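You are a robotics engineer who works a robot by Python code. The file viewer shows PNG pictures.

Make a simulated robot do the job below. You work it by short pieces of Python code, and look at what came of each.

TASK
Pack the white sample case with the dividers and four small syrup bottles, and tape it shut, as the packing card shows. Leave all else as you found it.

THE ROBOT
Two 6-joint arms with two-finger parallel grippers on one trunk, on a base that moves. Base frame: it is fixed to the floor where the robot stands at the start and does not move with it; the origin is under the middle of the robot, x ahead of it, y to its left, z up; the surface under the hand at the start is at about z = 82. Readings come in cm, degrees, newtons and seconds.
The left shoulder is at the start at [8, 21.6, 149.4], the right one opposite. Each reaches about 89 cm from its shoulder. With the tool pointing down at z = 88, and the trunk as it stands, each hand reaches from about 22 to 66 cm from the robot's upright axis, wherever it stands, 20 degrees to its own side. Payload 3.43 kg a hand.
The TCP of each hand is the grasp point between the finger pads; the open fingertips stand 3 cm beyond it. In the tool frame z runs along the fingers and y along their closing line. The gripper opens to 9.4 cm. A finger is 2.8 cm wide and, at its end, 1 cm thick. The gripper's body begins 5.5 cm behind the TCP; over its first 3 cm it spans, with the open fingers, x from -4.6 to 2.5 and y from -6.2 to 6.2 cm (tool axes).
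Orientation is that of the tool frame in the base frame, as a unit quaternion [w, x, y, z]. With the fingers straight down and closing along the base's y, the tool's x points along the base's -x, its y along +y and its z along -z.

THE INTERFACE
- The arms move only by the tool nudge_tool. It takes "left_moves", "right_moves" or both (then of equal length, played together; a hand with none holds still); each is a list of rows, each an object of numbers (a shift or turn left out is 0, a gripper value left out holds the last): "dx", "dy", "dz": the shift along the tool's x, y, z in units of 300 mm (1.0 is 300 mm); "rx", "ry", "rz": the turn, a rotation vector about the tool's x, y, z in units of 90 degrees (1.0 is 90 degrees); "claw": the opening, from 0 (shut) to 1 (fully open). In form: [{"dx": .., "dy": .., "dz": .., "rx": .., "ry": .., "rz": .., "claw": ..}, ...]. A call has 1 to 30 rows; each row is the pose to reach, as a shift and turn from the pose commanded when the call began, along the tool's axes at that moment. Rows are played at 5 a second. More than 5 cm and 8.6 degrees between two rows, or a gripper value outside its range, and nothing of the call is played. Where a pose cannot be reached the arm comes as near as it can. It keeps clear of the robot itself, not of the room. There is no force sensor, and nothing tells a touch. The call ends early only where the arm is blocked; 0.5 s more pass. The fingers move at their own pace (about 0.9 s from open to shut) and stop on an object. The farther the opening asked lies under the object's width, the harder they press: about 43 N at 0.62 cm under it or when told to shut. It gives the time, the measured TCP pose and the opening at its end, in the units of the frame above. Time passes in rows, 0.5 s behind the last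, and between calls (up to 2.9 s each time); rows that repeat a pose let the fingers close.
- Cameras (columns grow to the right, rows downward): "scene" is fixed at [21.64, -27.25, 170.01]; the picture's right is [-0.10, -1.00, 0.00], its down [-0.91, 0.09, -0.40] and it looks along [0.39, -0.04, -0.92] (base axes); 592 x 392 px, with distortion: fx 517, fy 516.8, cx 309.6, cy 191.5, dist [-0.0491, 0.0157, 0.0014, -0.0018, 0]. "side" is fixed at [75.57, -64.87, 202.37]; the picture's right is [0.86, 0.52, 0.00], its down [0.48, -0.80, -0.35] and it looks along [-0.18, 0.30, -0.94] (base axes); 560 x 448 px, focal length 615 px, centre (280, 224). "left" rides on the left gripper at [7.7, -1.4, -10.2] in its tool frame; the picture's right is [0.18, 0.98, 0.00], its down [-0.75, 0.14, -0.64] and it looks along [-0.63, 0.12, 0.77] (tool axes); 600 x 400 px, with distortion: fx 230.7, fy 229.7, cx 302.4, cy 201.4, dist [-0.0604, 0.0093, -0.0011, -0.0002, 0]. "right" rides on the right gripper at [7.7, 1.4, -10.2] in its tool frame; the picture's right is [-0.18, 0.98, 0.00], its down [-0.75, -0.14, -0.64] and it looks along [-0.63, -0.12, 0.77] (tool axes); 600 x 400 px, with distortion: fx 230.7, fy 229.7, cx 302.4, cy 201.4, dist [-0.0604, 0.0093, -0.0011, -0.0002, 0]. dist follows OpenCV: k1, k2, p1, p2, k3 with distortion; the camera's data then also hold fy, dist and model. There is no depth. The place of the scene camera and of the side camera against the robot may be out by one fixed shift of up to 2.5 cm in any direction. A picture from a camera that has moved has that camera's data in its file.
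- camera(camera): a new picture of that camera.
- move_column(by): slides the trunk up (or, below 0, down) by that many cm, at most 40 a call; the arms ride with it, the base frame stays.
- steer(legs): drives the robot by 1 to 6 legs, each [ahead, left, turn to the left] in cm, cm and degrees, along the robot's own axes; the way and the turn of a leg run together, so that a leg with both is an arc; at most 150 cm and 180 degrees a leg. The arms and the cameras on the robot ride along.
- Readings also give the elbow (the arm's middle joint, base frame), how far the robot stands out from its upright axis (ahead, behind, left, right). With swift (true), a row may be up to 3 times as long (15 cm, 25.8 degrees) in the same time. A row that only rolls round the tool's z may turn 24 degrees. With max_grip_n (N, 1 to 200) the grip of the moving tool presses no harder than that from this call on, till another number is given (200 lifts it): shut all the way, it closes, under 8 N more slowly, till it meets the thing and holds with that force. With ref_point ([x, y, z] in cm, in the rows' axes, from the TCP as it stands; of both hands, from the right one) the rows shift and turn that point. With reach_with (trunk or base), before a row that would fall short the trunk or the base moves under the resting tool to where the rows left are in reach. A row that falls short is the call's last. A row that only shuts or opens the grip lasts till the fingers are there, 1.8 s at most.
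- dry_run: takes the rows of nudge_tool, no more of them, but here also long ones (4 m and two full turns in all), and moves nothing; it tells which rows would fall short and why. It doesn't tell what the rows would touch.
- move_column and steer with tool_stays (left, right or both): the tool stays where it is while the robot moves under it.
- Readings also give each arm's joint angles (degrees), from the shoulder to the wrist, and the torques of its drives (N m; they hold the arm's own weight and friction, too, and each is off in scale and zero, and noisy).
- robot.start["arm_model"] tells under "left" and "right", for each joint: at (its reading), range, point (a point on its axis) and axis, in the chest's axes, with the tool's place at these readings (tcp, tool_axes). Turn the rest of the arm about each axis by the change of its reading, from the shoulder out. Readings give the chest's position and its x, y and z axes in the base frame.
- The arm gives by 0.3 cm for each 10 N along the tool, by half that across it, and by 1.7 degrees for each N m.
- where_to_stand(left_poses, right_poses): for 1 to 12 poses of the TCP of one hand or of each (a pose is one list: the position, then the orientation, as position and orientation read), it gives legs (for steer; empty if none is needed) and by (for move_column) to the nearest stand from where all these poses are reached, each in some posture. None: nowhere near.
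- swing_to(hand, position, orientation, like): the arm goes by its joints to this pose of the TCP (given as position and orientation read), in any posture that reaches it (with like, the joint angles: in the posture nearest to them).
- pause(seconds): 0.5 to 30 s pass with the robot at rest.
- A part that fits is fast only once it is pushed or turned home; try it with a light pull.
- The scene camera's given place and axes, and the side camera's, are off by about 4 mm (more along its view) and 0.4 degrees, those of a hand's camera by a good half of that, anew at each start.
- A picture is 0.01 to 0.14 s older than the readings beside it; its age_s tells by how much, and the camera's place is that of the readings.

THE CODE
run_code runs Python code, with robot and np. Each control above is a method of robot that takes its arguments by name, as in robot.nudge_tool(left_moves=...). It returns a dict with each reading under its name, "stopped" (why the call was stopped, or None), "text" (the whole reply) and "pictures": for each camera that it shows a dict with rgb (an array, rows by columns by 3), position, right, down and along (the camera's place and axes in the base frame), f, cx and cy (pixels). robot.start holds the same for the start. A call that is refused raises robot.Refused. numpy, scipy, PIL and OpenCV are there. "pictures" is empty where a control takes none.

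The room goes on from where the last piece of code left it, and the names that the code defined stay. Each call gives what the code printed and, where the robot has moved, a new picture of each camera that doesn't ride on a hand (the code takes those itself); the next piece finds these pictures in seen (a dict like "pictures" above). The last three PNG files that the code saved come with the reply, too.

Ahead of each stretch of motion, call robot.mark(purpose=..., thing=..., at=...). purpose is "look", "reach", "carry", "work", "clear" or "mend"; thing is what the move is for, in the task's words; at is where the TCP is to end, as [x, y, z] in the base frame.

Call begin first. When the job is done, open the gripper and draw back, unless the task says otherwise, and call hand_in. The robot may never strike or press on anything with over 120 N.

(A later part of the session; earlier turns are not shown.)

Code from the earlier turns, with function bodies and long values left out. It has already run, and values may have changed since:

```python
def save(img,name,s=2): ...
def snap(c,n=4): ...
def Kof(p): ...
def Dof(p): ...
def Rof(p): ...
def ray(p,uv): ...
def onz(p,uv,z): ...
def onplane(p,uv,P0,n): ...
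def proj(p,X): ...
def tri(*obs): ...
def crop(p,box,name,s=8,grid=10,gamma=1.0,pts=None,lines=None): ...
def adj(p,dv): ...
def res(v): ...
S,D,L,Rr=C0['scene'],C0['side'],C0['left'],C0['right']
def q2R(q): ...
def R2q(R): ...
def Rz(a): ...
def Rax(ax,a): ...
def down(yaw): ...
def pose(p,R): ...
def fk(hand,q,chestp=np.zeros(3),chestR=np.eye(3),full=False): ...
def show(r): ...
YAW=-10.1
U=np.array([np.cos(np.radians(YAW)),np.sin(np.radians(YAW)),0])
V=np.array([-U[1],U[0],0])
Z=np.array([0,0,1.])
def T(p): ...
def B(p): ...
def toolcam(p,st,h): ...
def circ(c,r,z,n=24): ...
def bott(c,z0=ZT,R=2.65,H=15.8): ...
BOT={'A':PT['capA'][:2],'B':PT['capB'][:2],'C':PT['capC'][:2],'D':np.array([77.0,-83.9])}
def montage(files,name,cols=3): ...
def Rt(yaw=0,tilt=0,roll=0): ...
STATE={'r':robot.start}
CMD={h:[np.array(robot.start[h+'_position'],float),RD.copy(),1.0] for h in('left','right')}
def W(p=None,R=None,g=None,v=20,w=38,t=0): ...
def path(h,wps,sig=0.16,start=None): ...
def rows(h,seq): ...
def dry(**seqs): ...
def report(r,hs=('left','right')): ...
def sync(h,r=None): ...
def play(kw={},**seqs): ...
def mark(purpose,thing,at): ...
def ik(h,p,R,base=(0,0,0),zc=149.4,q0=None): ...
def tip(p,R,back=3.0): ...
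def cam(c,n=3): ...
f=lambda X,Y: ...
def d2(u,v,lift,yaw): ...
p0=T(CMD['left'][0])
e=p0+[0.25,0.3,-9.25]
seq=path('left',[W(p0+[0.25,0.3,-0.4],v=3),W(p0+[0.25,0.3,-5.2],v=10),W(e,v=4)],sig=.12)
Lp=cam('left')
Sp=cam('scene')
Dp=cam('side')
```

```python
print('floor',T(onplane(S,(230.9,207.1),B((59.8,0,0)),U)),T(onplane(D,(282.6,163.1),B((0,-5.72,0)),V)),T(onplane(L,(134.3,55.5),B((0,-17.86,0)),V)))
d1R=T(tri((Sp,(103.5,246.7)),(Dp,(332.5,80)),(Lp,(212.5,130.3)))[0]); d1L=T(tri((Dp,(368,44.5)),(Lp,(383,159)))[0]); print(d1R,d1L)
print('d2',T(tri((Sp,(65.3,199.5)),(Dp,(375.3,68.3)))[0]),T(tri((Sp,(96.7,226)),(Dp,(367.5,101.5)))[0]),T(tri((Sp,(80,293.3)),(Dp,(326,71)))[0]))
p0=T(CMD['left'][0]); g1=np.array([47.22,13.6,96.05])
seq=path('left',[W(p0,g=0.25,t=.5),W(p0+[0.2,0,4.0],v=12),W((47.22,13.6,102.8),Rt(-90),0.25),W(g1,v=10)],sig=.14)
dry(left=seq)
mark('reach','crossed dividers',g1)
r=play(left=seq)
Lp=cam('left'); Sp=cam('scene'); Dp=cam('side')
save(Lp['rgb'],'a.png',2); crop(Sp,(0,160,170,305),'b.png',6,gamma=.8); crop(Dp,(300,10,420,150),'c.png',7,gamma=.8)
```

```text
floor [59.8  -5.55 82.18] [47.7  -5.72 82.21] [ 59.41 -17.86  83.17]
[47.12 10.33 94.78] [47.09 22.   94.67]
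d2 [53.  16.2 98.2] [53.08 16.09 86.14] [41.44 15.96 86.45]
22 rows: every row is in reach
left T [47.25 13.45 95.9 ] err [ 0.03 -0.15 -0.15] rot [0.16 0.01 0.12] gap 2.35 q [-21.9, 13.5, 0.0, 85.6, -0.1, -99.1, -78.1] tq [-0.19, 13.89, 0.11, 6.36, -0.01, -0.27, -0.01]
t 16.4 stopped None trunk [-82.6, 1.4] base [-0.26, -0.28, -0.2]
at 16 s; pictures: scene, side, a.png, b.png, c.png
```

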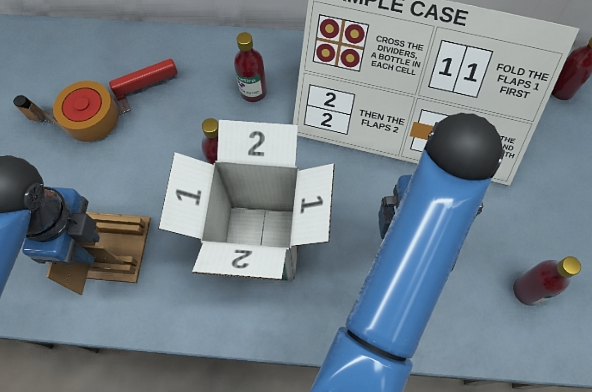

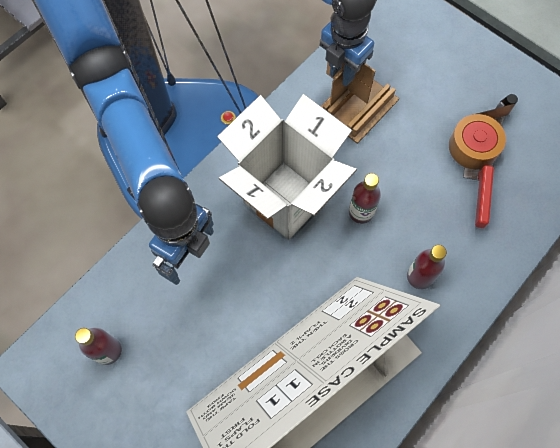

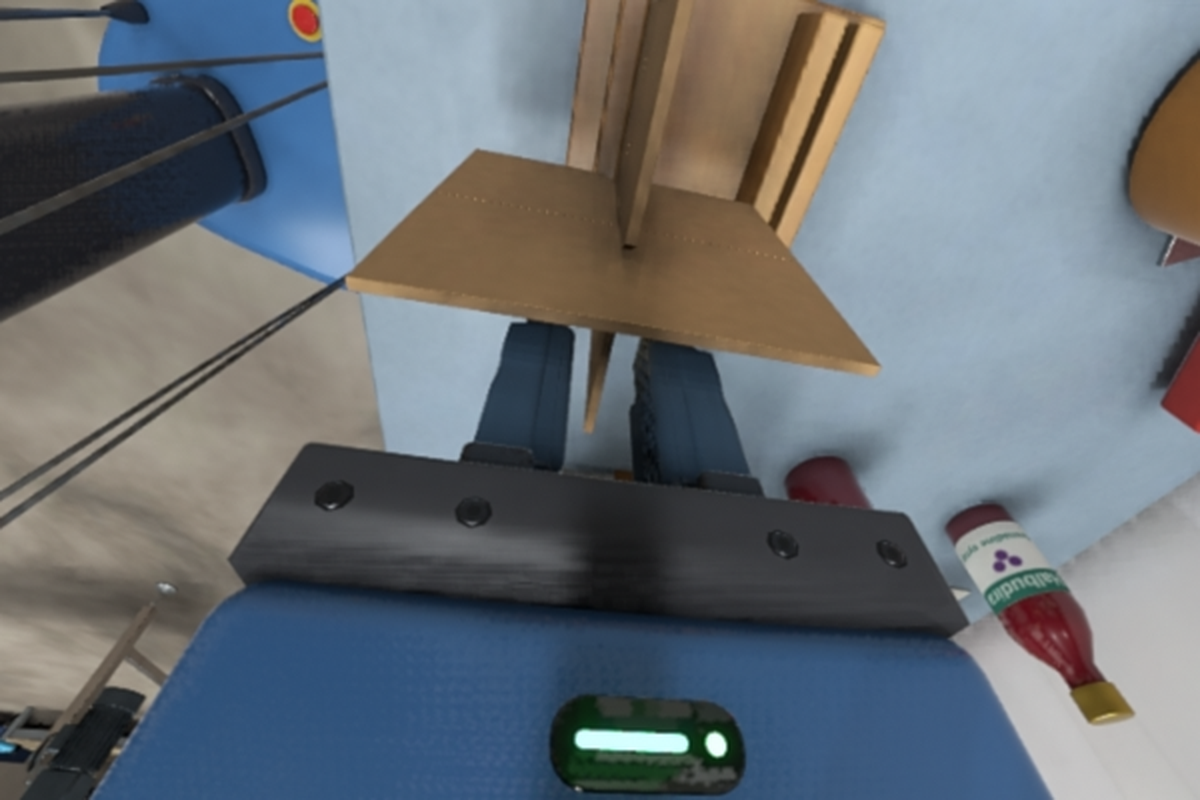

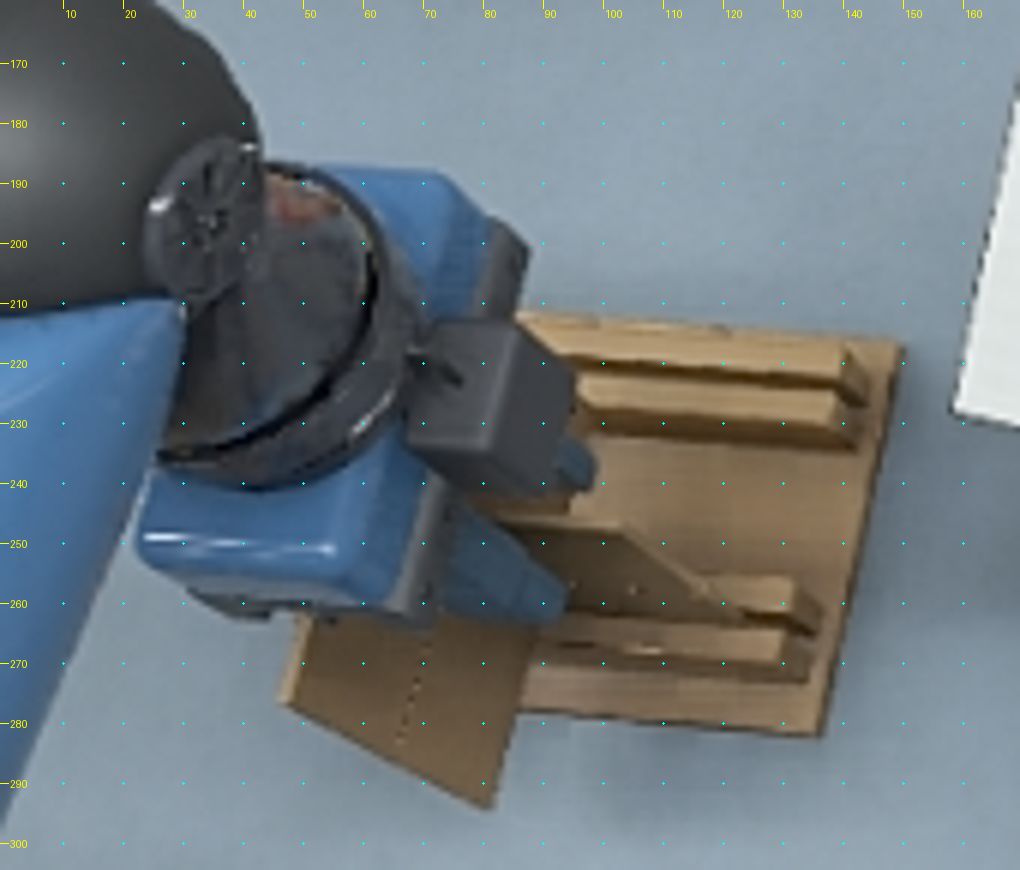

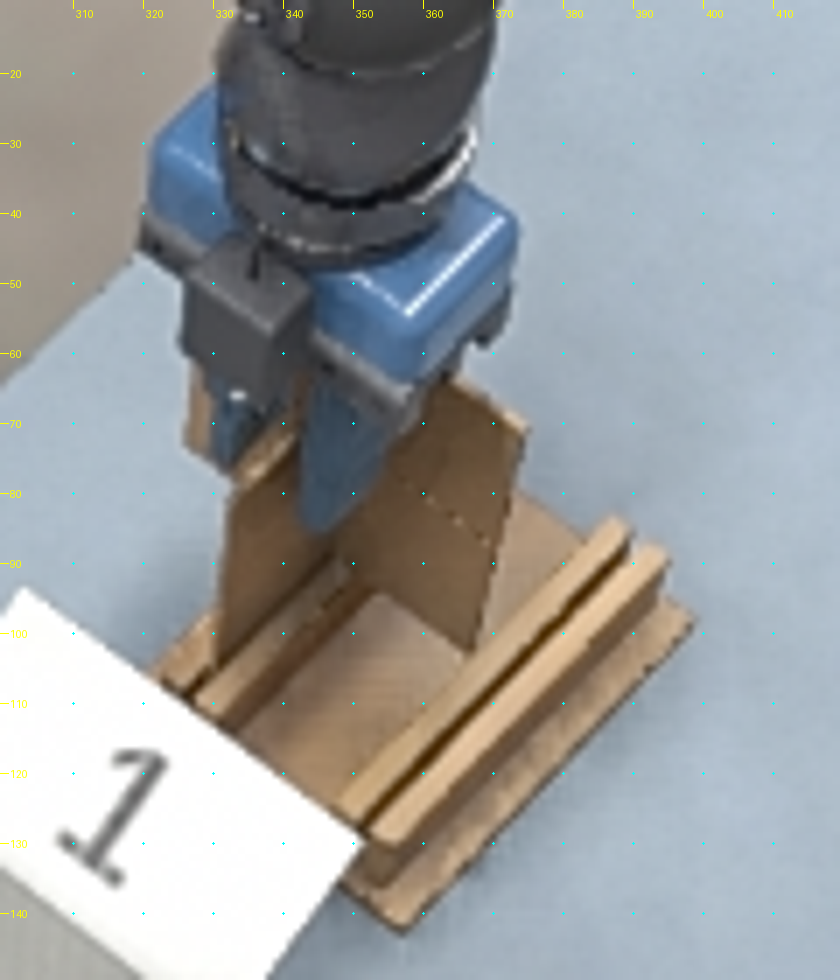

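```python
BOX=np.array([53.73,-11.79])
def chk(h,seq,base=None,zc=None,every=2):
    r=STATE['r']; base=base if base is not None else (*r['chest position'][:2],np.degrees(np.arctan2(r['chest axes'][0][1],r['chest axes'][0][0]))); zc=zc or r['chest position'][2]
    q=np.array(r[h+'_joint angles']); out=[]
    for i,(p,R,g) in enumerate(seq):
        if i%every and i!=len(seq)-1: continue
        q,e=ik(h,p,R,base,zc,q); out.append((i,T(p),q,e))
    return out
def pchk(*a,**k):
    for i,p,q,e in chk(*a,**k): print(i,np.round(p,1),np.round(q[[0,1,3,4,5,6]]),round(e,2))
top=np.array([BOX[0],BOX[1]-2.55,114.9])
wps=[W(g1+[0,0,7.5],v=10),W((60,9.5,116.5)),W((60,3,118.6)),W((56,-9,118.6)),W((BOX[0],top[1],118.3),v=15),W(top,v=8)]
seq=path('left',wps); seq=[(p,R,0.) for p,R,g in seq]
pchk('left',seq); d=dry(left=seq)
```

```text
0 [47.2 13.6 96.4] [ -22.   14.   86.    0. -100.  -78.] 0.0
2 [47.2 13.6 99.4] [ -22.   14.   91.    0. -105.  -78.] 0.0
4 [ 47.7  13.5 103.3] [ -22.   16.   96.    0. -112.  -78.] 0.0
6 [ 51.8  12.1 108.2] [ -23.   25.   91.    0. -115.  -77.] 0.38
8 [ 57.   10.5 113.5] [ -23.   35.   82.    0. -115.  -77.] 1.11
10 [ 59.9   6.5 117.4] [ -26.   44.   73.    0. -115.  -74.] 1.11
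12 [ 58.9  -0.4 118.6] [ -33.   48.   69.    0. -115.  -67.] 0.86
14 [ 56.4  -7.7 118.6] [ -40.   50.   65.    0. -115.  -60.] 0.08
16 [ 54.3 -13.  118.2] [ -46.   52.   61.    0. -113.  -54.] 0.0
18 [ 53.7 -14.3 116. ] [ -47.   51.   58.    0. -109.  -53.] 0.0
20 [ 53.7 -14.3 114.9] [ -47.   51.   56.    0. -107.  -53.] 0.0
21 rows: left hand would fall short: row 7, 8, 9, 10, 11, 12, 13, 14, 15, 16 (row 7: joint 5 at its end (1 is at the shoulder); short by 0.9 cm and 0.0 degrees; another posture of the arm reaches the last pose; with reach_with the robot looks for a place from which the rows are in reach)
at 16 s; pictures: scene, side
```

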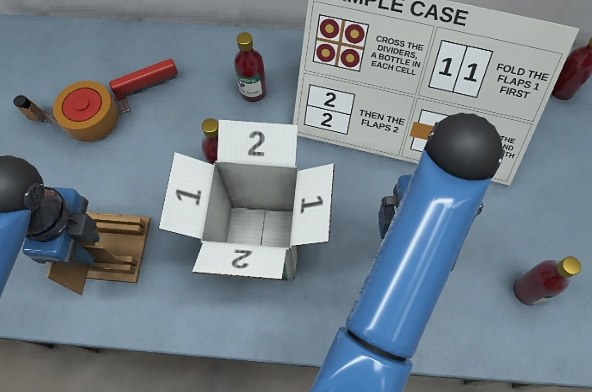

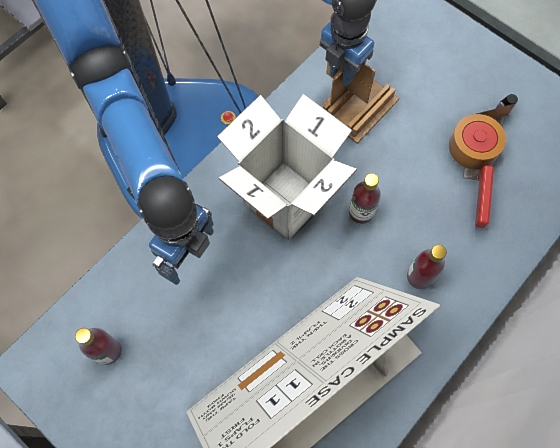

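```python
def lean(R,heading,a):
    h=Rz(YAW+heading)@np.array([1.,0,0]); return Rax(np.cross(h,Z),a)@R   # fingers swing toward heading
R0=Rt(-90)
wps=[W(g1+[0,0,7.5],v=10),W((55,9.5,117.5),lean(R0,-18,11)),W((55,3,119.5),lean(R0,-22,11)),W((BOX[0]-.3,top[1]+2,118.9),lean(R0,-33,3),v=18),W((BOX[0],top[1],117.6),R0,v=8),W(top,v=8)]
seq=path('left',wps); seq=[(p,R,0.) for p,R,g in seq]
pchk('left',seq); d=dry(left=seq)
if 'every row' in d['text']:
    mark('reach','crossed dividers',g1)
    r=play(left=[(CMD['left'][0],CMD['left'][1],0.0)])
    mark('carry','crossed dividers',top)
    r=play(left=seq)
    Lp=cam('left'); Sp=cam('scene'); Dp=cam('side')
    save(Lp['rgb'],'a.png',2.3); crop(Sp,(130,100,345,300),'b.png',5,gamma=.8); crop(Dp,(200,40,380,245),'c.png',5,gamma=.8)
```

```text
0 [47.2 13.6 96.4] [ -22.   14.   86.    0. -100.  -78.] 0.0
2 [47.2 13.6 99.6] [ -22.   14.   92.    0. -106.  -78.] 0.0
4 [ 47.7  13.4 103.9] [ -22.   16.   97.    0. -112.  -78.] 0.0
6 [ 50.7  11.7 109.9] [ -23.   21.   99.    0. -115.  -77.] 0.33
8 [ 54.2   9.5 116.2] [ -25.   28.  100.    1. -115.  -75.] 1.13
10 [ 54.9   3.4 119.1] [ -31.   33.   96.    0. -115.  -69.] 1.43
12 [ 54.3  -3.8 119.2] [ -38.   39.   87.   -1. -115.  -62.] 1.23
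14 [ 53.7 -10.4 118.9] [ -44.   46.   73.   -0. -115.  -56.] 0.26
16 [ 53.7 -14.  117.5] [ -47.   51.   61.   -0. -111.  -53.] 0.0
18 [ 53.7 -14.3 115.2] [ -47.   51.   57.    0. -108.  -53.] 0.0
19 [ 53.7 -14.3 114.9] [ -47.   51.   56.    0. -107.  -53.] 0.0
20 rows: left hand would fall short: row 8, 9, 10, 11, 12, 13, 14, 15, 16 (row 8: joint 5 at its end (1 is at the shoulder); short by 4.2 cm and 2.0 degrees; another posture of the arm reaches the last pose; with reach_with the robot looks for a place from which the rows are in reach)
at 16 s; pictures: scene, side
```

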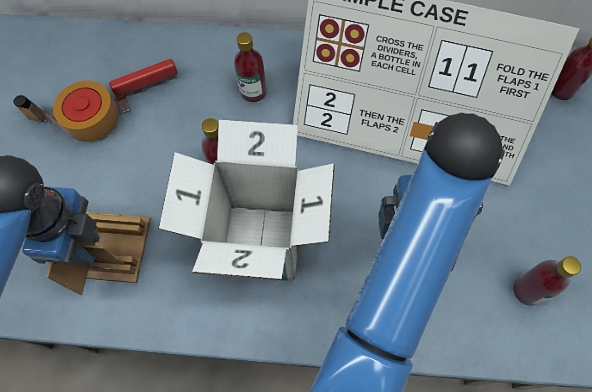

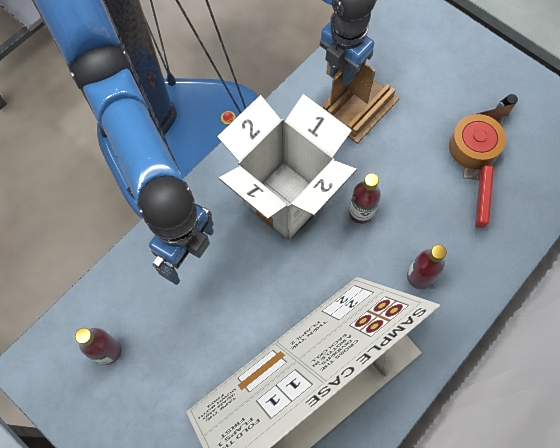

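```python
def planar(d,z,tilt,zc=149.4):
    # d: horizontal shoulder->TCP ; returns q2,q4,q5 or None
    t=np.radians(tilt); wd=d-20.5*np.sin(t); wz=z+20.5*np.cos(t)-zc
    l1,l2=36.45,31.97; r=np.hypot(wd,wz)
    if r>l1+l2-.3: return None
    a=np.degrees(np.arctan2(wd,-wz)); b=np.degrees(np.arccos((l1*l1+r*r-l2*l2)/(2*l1*r)))
    e=180-np.degrees(np.arccos((l1*l1+l2*l2-r*r)/(2*l1*l2)))
    q2=a-b-5.9; q4=e+12.5
    return q2,q4,-(q2+q4)+tilt
print(planar(53.04,110.34,0))
for z in (97,100,106,112,116,119,122,124):
    s=f'z={z}: '
    for tilt in (0,10,20,25,30,40):
        ok=[d for d in np.arange(15,90,.5) if (q:=planar(d,z,tilt)) and q[2]>-113.5 and q[1]<145]
        s+=f' t{tilt}:[{min(ok):.0f},{max(ok):.0f}]'
    print(s)
```

```text
(np.float64(32.556056660131034), np.float64(82.24038593358685), np.float64(-114.79644259371788))
z=97:  t0:[15,60] t10:[15,64] t20:[15,66] t25:[15,68] t30:[15,68] t40:[15,70]
z=100:  t0:[15,62] t10:[15,65] t20:[15,68] t25:[15,69] t30:[15,70] t40:[15,72]
z=106:  t0:[48,64] t10:[19,68] t20:[21,70] t25:[22,72] t30:[22,73] t40:[16,75]
z=112:  t0:[56,66] t10:[50,69] t20:[28,72] t25:[30,74] t30:[30,75] t40:[31,78]
z=116:  t0:[60,66] t10:[56,70] t20:[48,74] t25:[37,75] t30:[34,76] t40:[35,78]
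z=119:  t0:[62,67] t10:[59,70] t20:[53,74] t25:[48,76] t30:[38,77] t40:[37,80]
z=122:  t0:[64,68] t10:[62,71] t20:[57,74] t25:[53,76] t30:[48,78] t40:[38,80]
z=124:  t0:[64,68] t10:[63,71] t20:[59,74] t25:[56,76] t30:[52,78] t40:[40,80]
at 16 s; pictures: none, as the robot has not moved
```

```python
wps=[W(g1+[0,0,7],v=10),W((54,12,111.5),lean(R0,-15,9)),W((60.5,7.5,118.8),lean(R0,-18,12)),W((59.5,0,119.6),lean(R0,-24,11)),W((55.5,-10.5,119.0),lean(R0,-33,4),v=18),W((BOX[0],top[1],117.4),R0,v=10),W(top,v=8)]
seq=path('left',wps); seq=[(p,R,0.) for p,R,g in seq]
pchk('left',seq); d=dry(left=seq)
if 'every row' in d['text']:
    mark('reach','crossed dividers',g1)
    r=play(left=[(CMD['left'][0],CMD['left'][1],0.0)])
    mark('carry','crossed dividers',top)
    r=play(left=seq)
    Lp=cam('left'); Sp=cam('scene'); Dp=cam('side')
    save(Lp['rgb'],'a.png',2.3); crop(Sp,(130,100,345,300),'b.png',5,gamma=.8); crop(Dp,(200,40,380,245),'c.png',5,gamma=.8)
```

```text
0 [47.2 13.6 96.4] [ -22.   14.   86.    0. -100.  -78.] 0.0
2 [47.2 13.6 99.5] [ -22.   14.   91.    0. -105.  -78.] 0.0
4 [ 48.1  13.4 103.8] [ -22.   16.   96.    0. -111.  -78.] 0.0
6 [ 52.3  12.4 109.4] [ -22.   23.   97.    0. -113.  -78.] 0.0
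8 [ 57.1   9.8 115. ] [ -24.   32.   92.    1. -113.  -76.] 0.0
10 [ 60.    5.5 118.8] [ -27.   40.   85.    1. -113.  -73.] 0.0
12 [ 58.8  -1.6 119.5] [ -34.   43.   79.    0. -113.  -66.] 0.0
14 [ 56.5  -7.8 119.1] [ -40.   47.   72.   -0. -113.  -60.] 0.0
16 [ 54.6 -12.5 118.2] [ -45.   50.   64.   -0. -112.  -55.] 0.0
18 [ 53.7 -14.3 116.2] [ -47.   51.   58.    0. -109.  -53.] 0.0
20 [ 53.7 -14.3 114.9] [ -47.   51.   56.    0. -107.  -53.] 0.0
21 rows: every row is in reach
left T [47.3  13.44 95.89] err [ 0.08 -0.16 -0.16] rot [ 0.03 -0.32 -0.04] gap 0.21 q [-22.0, 13.4, 0.0, 85.8, -0.2, -99.0, -78.2] tq [-0.87, 12.89, 0.03, 5.77, 0.03, -0.68, 0.0]
t 17.6 stopped None trunk [-82.6, 1.4] base [-0.26, -0.28, -0.2]
left T [ 53.85 -14.41 114.98] err [ 0.12 -0.07  0.08] rot [ 0.09 -0.07 -0.04] gap 0.21 q [-46.9, 51.1, 0.0, 56.2, -0.1, -107.2, -53.3] tq [-0.38, 24.67, 0.09, 5.79, 0.05, -0.27, -0.02]
t 22.1 stopped None trunk [-82.6, 1.4] base [-0.26, -0.28, -0.2]
at 22 s; pictures: scene, side, a.png, b.png, c.png
```

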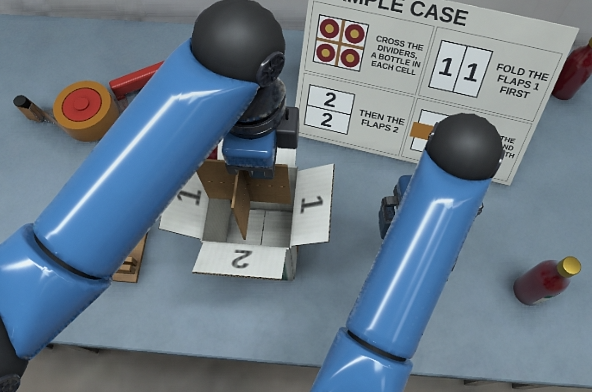

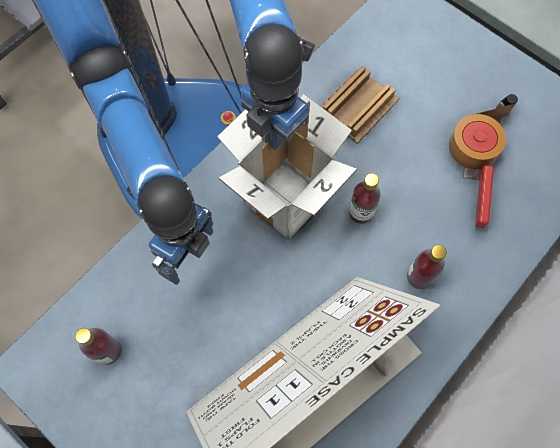

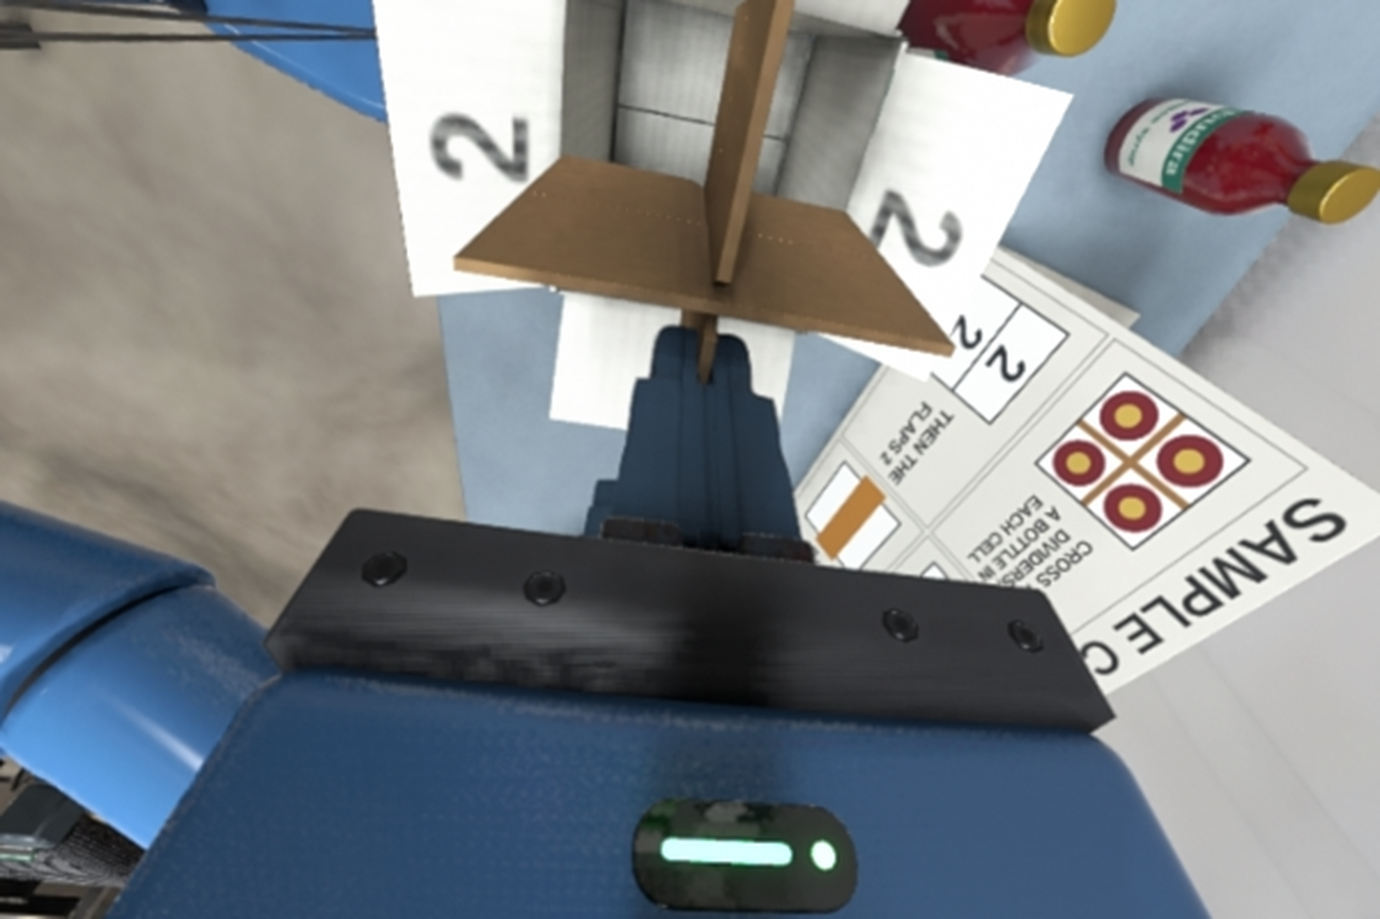

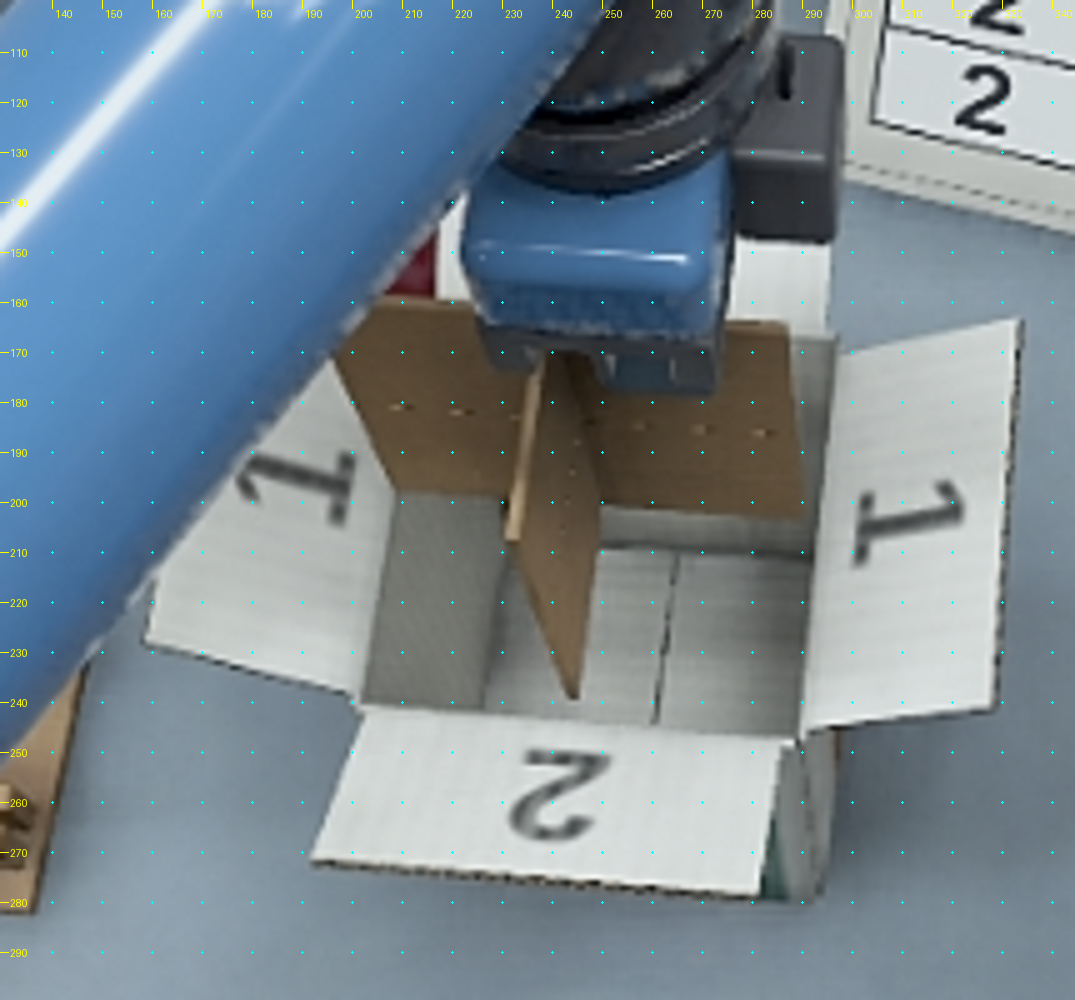

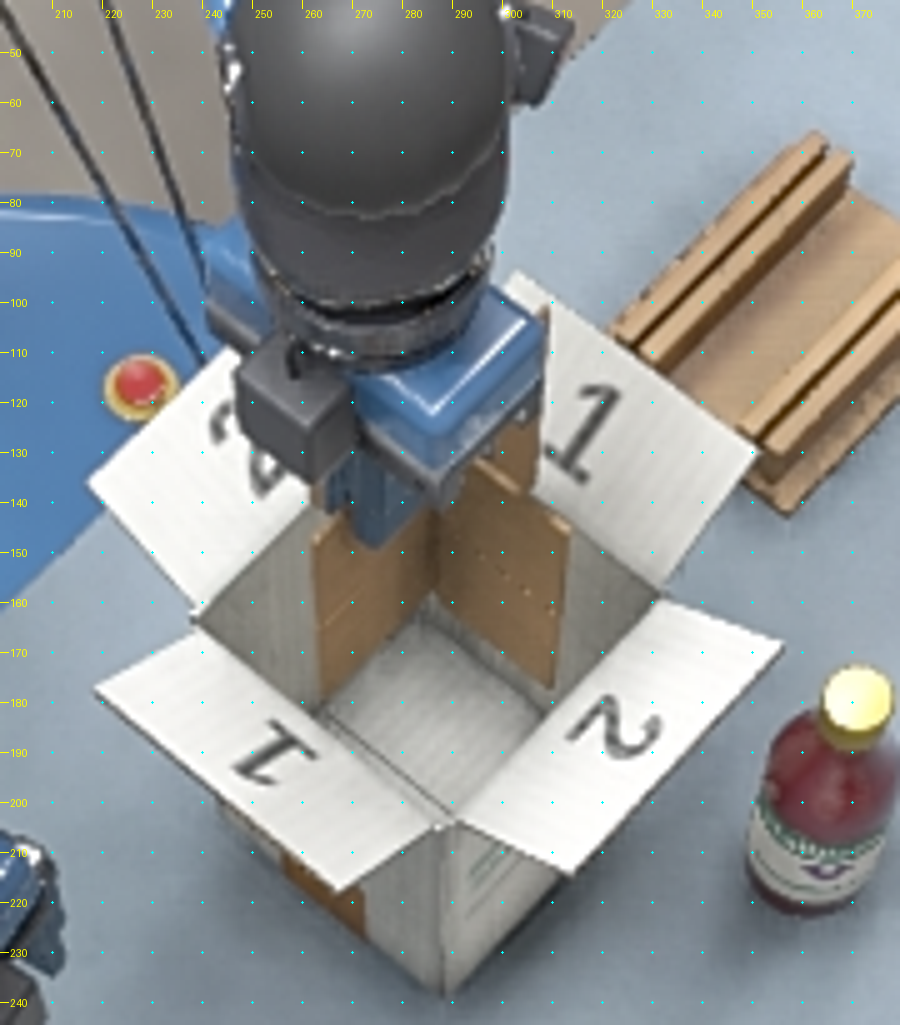

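```python
for nm,obs in [('d1Rb',[(Sp,(290.3,203)),(Dp,(263.5,180))]),('d2Nb',[(Sp,(244.3,239.3)),(Lp,f(562,157))]),('d2Fb',[(Dp,(310,177.3)),(Lp,f(846,211))]),('d2Nt',[(Sp,(232,207.5)),(Lp,f(455,262))]),('d2Ft',[(Dp,(313,145)),(Lp,f(953,350))]),('d1Rt',[(Sp,(287,164.5)),(Dp,(262.3,147.5))])]:
    X,e=tri(*obs); print(nm,T(X),e)
print('d1Lb',T(onz(Sp,(208.5,197.3),101.6)),'d1Rb',T(onz(Sp,(290.3,203),101.6)))
print('L: d2',T(onz(Lp,f(562,157),101.6)),T(onz(Lp,f(846,211),101.6)))
print('L: rim',[T(onz(Lp,f(*uv),100.45)) for uv in [(565,20),(559,150),(902,38),(848,205),(797,14)]])
crop(Lp,(200,0,420,170),'a.png',6,gamma=1.2)
```

```text
d1Rb [ 53.66 -17.61 101.62] [0.08, 0.08]
d2Nb [ 47.88 -11.67 101.47] [0.09, 0.09]
d2Fb [ 59.56 -11.6  101.32] [0.15, 0.15]
d2Nt [ 47.88 -11.69 113.48] [0.02, 0.02]
d2Ft [ 59.51 -11.67 113.63] [0.1, 0.1]
d1Rt [ 53.7  -17.54 113.87] [0.01, 0.01]
d1Lb [ 53.67  -5.92 101.6 ] d1Rb [ 53.7  -17.53 101.6 ]
L: d2 [ 47.85 -11.57 101.6 ] [ 59.59 -11.45 101.6 ]
L: rim [array([ 47.56,  -7.17, 100.45]), array([ 47.5 , -11.55, 100.45]), array([ 59.88,  -5.37, 100.45]), array([ 59.94, -11.42, 100.45]), array([ 55.83,  -5.47, 100.45])]
at 22 s; pictures: a.png
```

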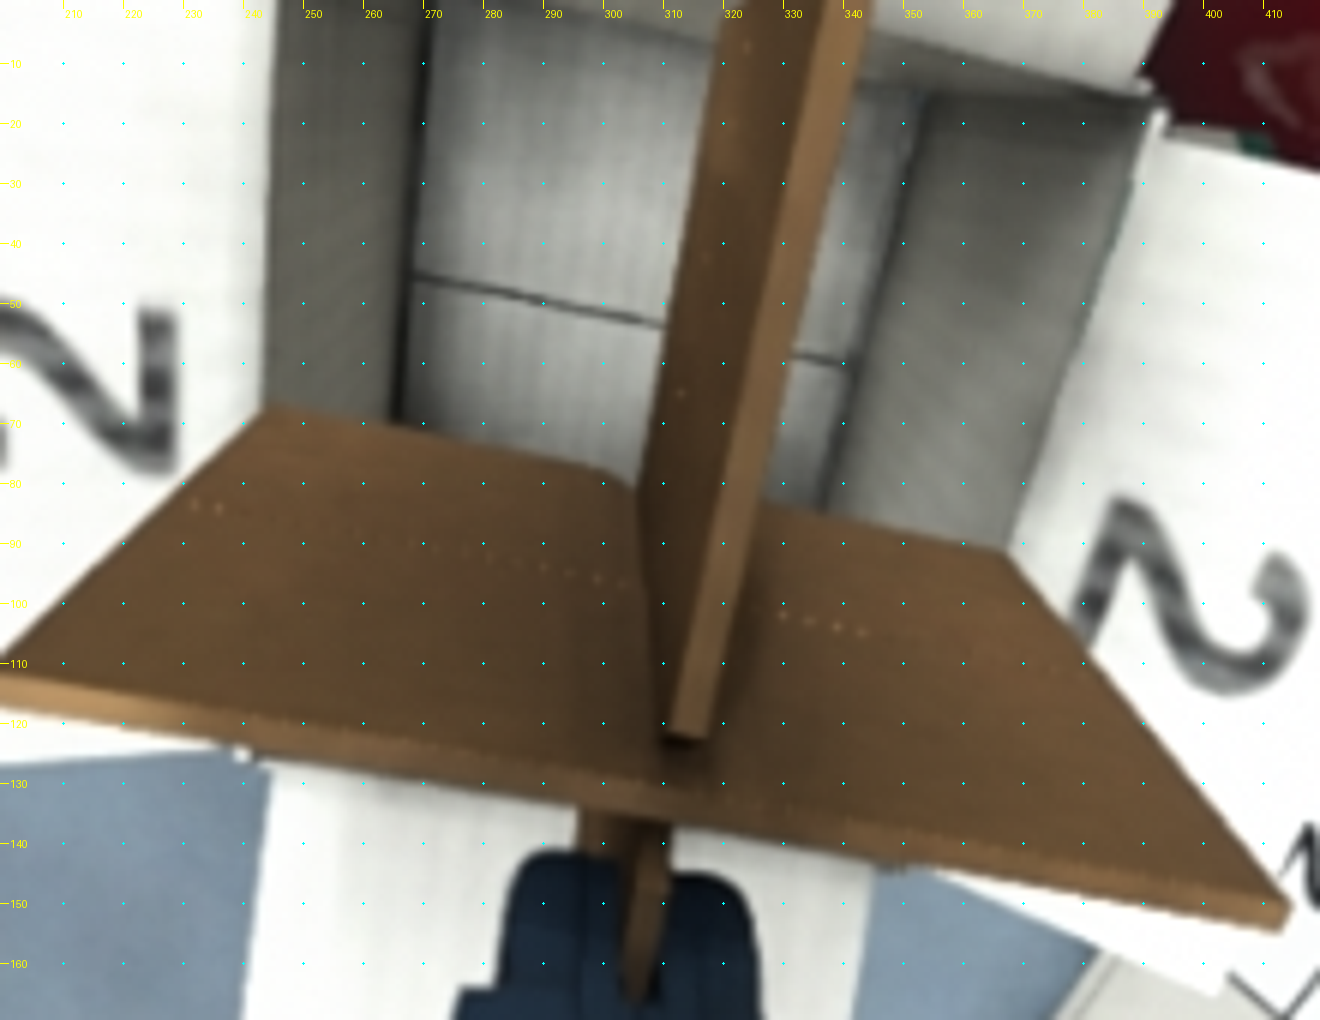

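```python
def column(by,**k):
    z0=STATE['r']['chest position'][2]
    r=robot.move_column(by=by,**k)
    if not k:
        for h in CMD: CMD[h][0]=CMD[h][0]+[0,0,by]
    report(r); print('chest',r['chest position'],'was',z0); return r
end=np.array([top[0],top[1]-.03,96.1])
mark('carry','crossed dividers',end)
r=column(-5.5)
Lp=cam('left'); Sp=cam('scene')
save(Lp['rgb'],'a.png',1.6); crop(Sp,(130,100,345,300),'b.png',4,gamma=.8)
seq=path('left',[W(end+[0,0,1.2],v=12),W(end,v=4)],sig=.12); d=dry(left=seq)
```

```text
left T [ 53.73 -14.44 109.43] err [-0.   -0.1   0.03] rot [ 0.09 -0.07 -0.04] gap 0.21 q [-46.9, 51.0, 0.0, 56.4, 0.0, -107.3, -53.3] tq [-0.43, 23.69, 0.11, 5.77, 0.0, -0.25, -0.04]
right T [ 52.62 -36.03  96.92] err [-0.01 -0.    0.12] rot [0.11 0.02 0.11] gap 9.4 q [31.8, 14.9, 0.0, 95.2, 0.0, -110.2, -31.8] tq [-0.37, 10.2, 0.03, 5.57, -0.05, 0.0, 0.03]
t 23.3 stopped None trunk [-77.1, 6.9] base [-0.26, -0.28, -0.2]
chest [0.09, 0.03, 143.95] was 149.33
9 rows: every row is in reach
at 23 s; pictures: scene, side, a.png, b.png
```

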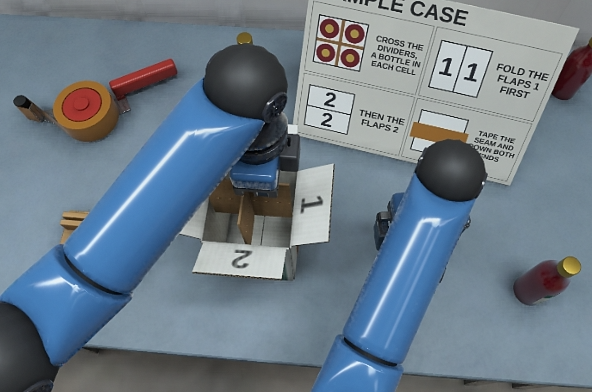

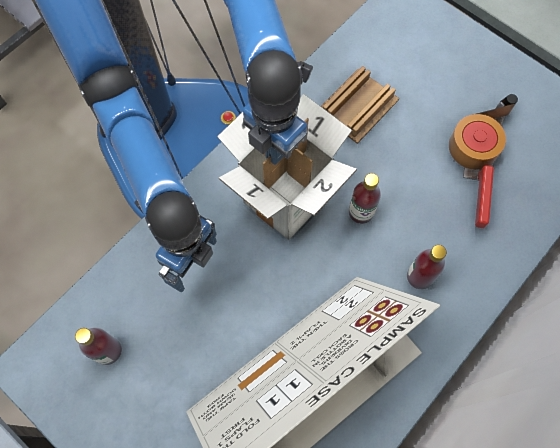

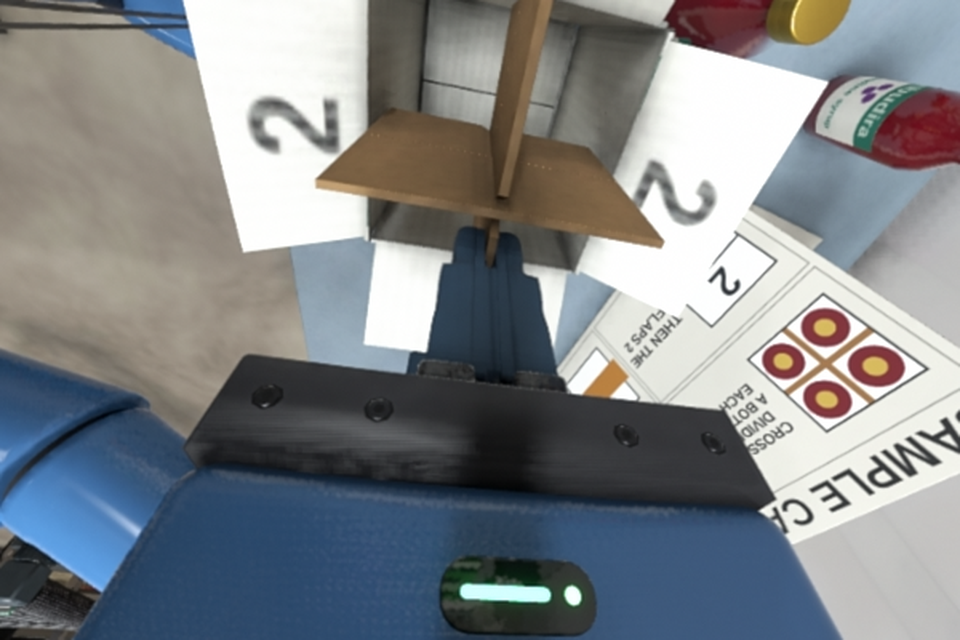

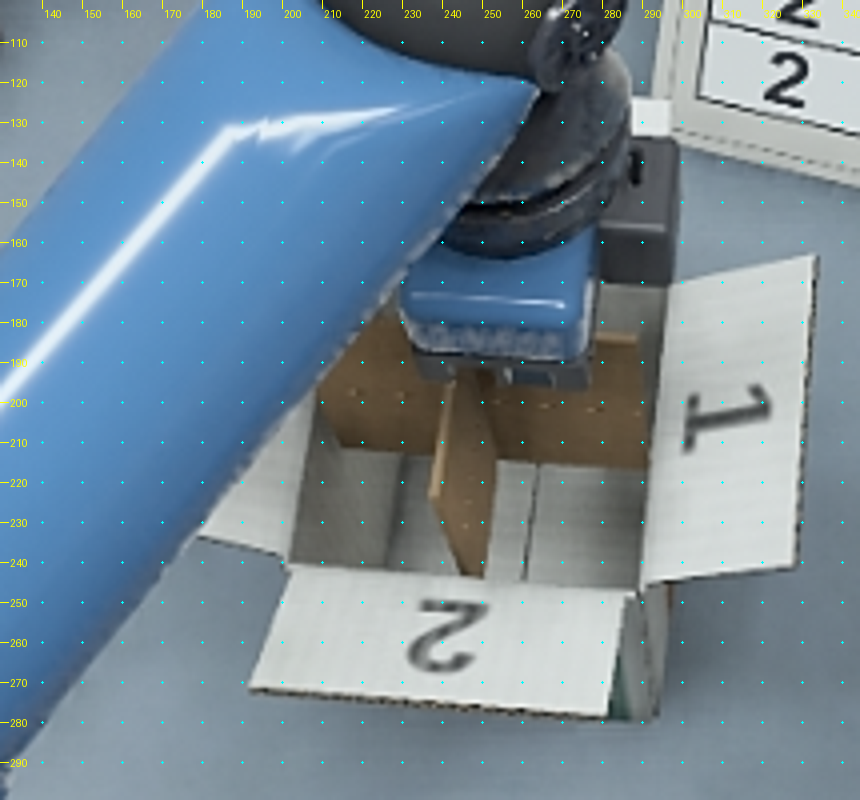

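```python
mark('carry','crossed dividers',end)
r=play(left=seq)
Lp=cam('left'); Sp=cam('scene')
save(Lp['rgb'],'a.png',1.6); crop(Sp,(130,100,345,300),'b.png',4,gamma=.8)
```

```text
left T [ 53.67 -14.44  96.26] err [-0.06 -0.07  0.16] rot [ 0.09 -0.07 -0.04] gap 0.21 q [-46.9, 52.3, 0.0, 30.0, 0.0, -82.1, -53.2] tq [-0.47, 24.11, 0.05, 6.05, -0.01, -0.35, -0.03]
t 25.6 stopped None trunk [-77.1, 6.9] base [-0.26, -0.28, -0.2]
at 26 s; pictures: scene, side, a.png, b.png
```

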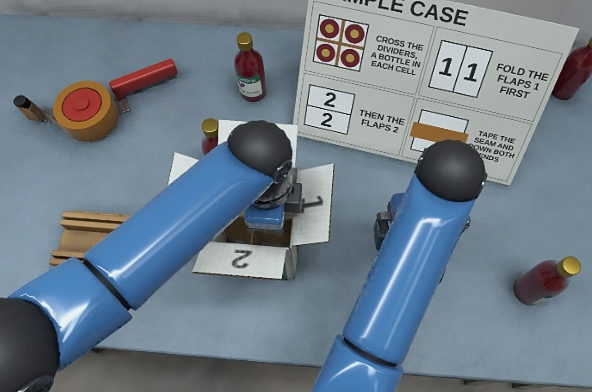

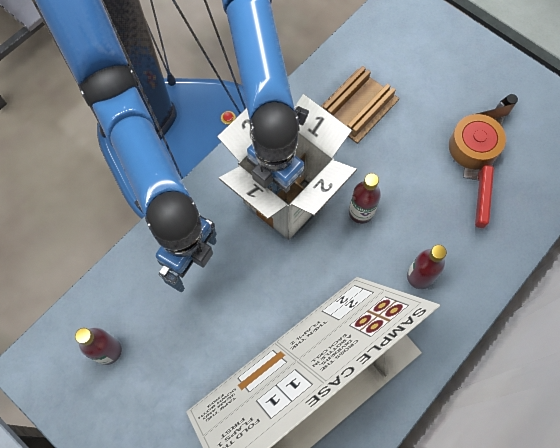

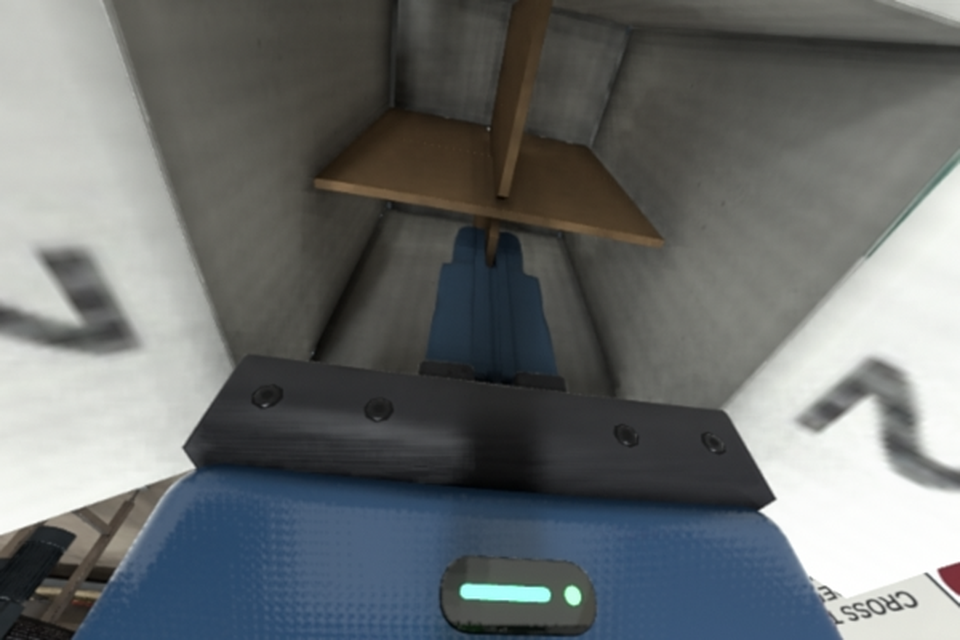

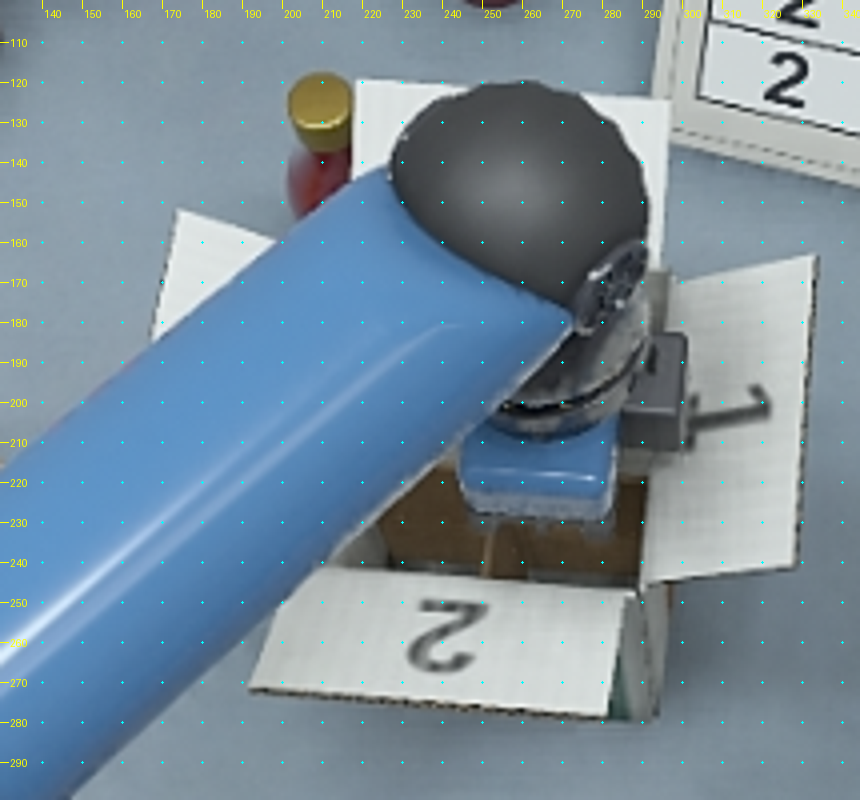

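```python
CELL={'NL':BOX+[-3.0,3.0],'NR':BOX+[-3.0,-3.0],'FL':BOX+[3.0,3.0],'FR':BOX+[3.0,-3.0]}
BT={k:T([*v,0])[:2] for k,v in BOT.items()}; print(BT)
def cap(uv,zbot,R,fw=0.25):
    # TCP for the fingertips 1.45 under the cap's top, centre line a little beyond the axis
    zt=T(R[:,2]); hd=np.array([zt[0],zt[1],0]); n=np.linalg.norm(hd); hd=hd/n if n>1e-3 else hd*0
    c=np.array([uv[0],uv[1],zbot+15.85-.9])+fw*hd
    return c-2.1*zt
def test(h,base,zc,items):
    b=B([base[0],base[1],0])
    for nm,p,R in items:
        q,e=ik(h,B(p),R,(b[0],b[1],base[2]),zc); print(' ',nm,np.round(p,1),np.round(q[[0,1,3,4,5,6]]),round(e,2))
def pl(nm,uv,zb,yaw,t): R=Rt(yaw,t); return (nm,cap(uv,zb,R),R)
s1=(11.5,-39.7,0)
test('right',s1,150.7,[pl('C',BT['C'],82.3,10,30),pl('C45',BT['C'],82.3,45,30),pl('D',BT['D'],82.3,-8,30),pl('Dup',BT['D'],86,-8,30),pl('over',(52,-26),104.8,70,30)]+[pl(k+str(z),CELL[k],z,90,30) for k in('NL','FL') for z in(104,101,82.7)])
test('left',s1,150.7,[('park',np.array([58,6,110]),Rt(-45,30)),('park',np.array([62,5,109]),Rt(-45,30))])
s2=(18,4,0)
test('left',s2,150.7,[pl('A',BT['A'],82.3,-90,30),pl('Aup',BT['A'],105,-60,30),pl('B',BT['B'],82.3,-28,30)]+[pl(k+str(z),CELL[k],z,-90,30) for k in('NR','FR') for z in(105,101,82.7)])
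```

```text
{'A': array([67.36, -3.35]), 'B': array([84.92, -6.41]), 'C': array([ 48.71, -58.03]), 'D': array([ 90.52, -69.1 ])}
  C [ 47.9 -58.2  99.1] [ 12. -34. 127.   6. -64. -13.] 0.0
  C45 [ 48.1 -58.6  99.1] [ 30. -27. 124.  27. -84. -64.] 0.0
  D [ 89.7 -69.   99.1] [ 18.  40.  41.   0. -51.  -0.] 0.0
  Dup [ 89.7 -69.  102.8] [ 18.  38.  51.   0. -59.  -0.] 0.0
  over [ 51.7 -26.8 121.6] [ -33.   13.  129.   15. -115.  -18.] 0.0
  NL104 [ 50.7  -9.6 120.8] [ -45.   30.   99.   17. -103.  -27.] 0.0
  NL101 [ 50.7  -9.6 117.8] [-45.  28.  97.  17. -99. -28.] 0.0
  NL82.7 [50.7 -9.6 99.5] [-45.  21.  74.  18. -70. -37.] 0.0
  FL104 [ 56.7  -9.6 120.8] [ -40.   35.   90.   19. -101.  -33.] 0.0
  FL101 [ 56.7  -9.6 117.8] [-40.  33.  88.  19. -97. -34.] 0.0
  FL82.7 [56.7 -9.6 99.5] [-40.  28.  63.  20. -68. -44.] 0.0
  park [ 58   6 110] [  31.   20.   94.   32. -109.  -74.] 0.0
  park [ 62   5 109] [  27.   24.   87.   31. -104.  -72.] 0.0
  A [67.4 -2.6 99.1] [-33.  22.  71.  28. -82. -68.] 0.0
  Aup [ 67.   -2.7 121.8] [ -37.   26.  108.   17. -108.  -24.] 0.0
  B [84.2 -6.  99.1] [-38.  54.  12.   0. -36.  -0.] 0.42
  NR105 [ 50.7 -14.  121.8] [ -57.   23.  114.   22. -113.  -30.] 0.0
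  NR101 [ 50.7 -14.  117.8] [ -57.   19.  112.   21. -107.  -33.] 0.0
  NR82.7 [ 50.7 -14.   99.5] [-57.  10.  90.  21. -78. -44.] 0.0
  FR105 [ 56.7 -14.  121.8] [ -51.   28.  105.   24. -111.  -36.] 0.0
  FR101 [ 56.7 -14.  117.8] [ -51.   25.  102.   23. -105.  -38.] 0.0
  FR82.7 [ 56.7 -14.   99.5] [-51.  17.  80.  23. -77. -50.] 0.0
at 26 s; pictures: none, as the robot has not moved
```

```python
park=np.array([62,5,109.])
mark('clear','crossed dividers',park)
r=play(left=[(CMD['left'][0],CMD['left'][1],0.17)])
r=column(6.7)
p0=T(CMD['left'][0])
seq=path('left',[W(p0+[0.5,1.5,6.0],v=16),W(park,Rt(-45,30),0.5)])
d=dry(left=seq)
if 'every row' in d['text']: r=play(left=seq)
Sp=cam('scene'); Dp=cam('side'); Lp=cam('left')
crop(Sp,(150,110,345,290),'a.png',6,gamma=.7); crop(Dp,(210,85,380,245),'b.png',6,gamma=.7); save(Lp['rgb'],'c.png',2.3)
```

```text
left T [ 53.6  -14.44  96.17] err [-0.13 -0.07  0.07] rot [ 0.09 -0.07 -0.04] gap 1.61 q [-46.9, 51.8, 0.0, 30.9, 0.0, -82.6, -53.3] tq [-0.58, 24.57, 0.25, 5.59, -0.02, -0.24, -0.04]
t 26.4 stopped None trunk [-77.1, 6.9] base [-0.26, -0.28, -0.2]
left T [ 53.64 -14.47 102.93] err [-0.09 -0.1   0.13] rot [ 0.09 -0.07 -0.04] gap 1.61 q [-46.9, 51.6, 0.0, 31.7, 0.0, -83.2, -53.3] tq [-0.5, 24.42, 0.11, 5.94, 0.0, -0.41, -0.04]
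right T [ 52.52 -36.1  103.48] err [-0.11 -0.07 -0.02] rot [0.09 0.13 0.11] gap 9.4 q [31.8, 15.0, 0.0, 95.4, 0.0, -110.4, -31.8] tq [-0.56, 10.86, 0.28, 5.9, -0.1, -0.15, 0.03]
t 27.8 stopped None trunk [-83.8, 0.2] base [-0.26, -0.28, -0.2]
chest [-0.01, -0.09, 150.41] was 143.94
12 rows: every row is in reach
left T [ 62.13   4.87 109.22] err [ 0.13 -0.13  0.22] rot [-0.06 -0.2  -0.18] gap 4.71 q [-21.8, 28.4, 0.0, 80.5, 16.0, -83.3, -31.6] tq [-0.1, 19.51, 0.19, 6.05, 0.36, 0.26, -0.09]
t 30.6 stopped None trunk [-83.8, 0.2] base [-0.26, -0.28, -0.2]
at 31 s; pictures: scene, side, a.png, b.png, c.png
```

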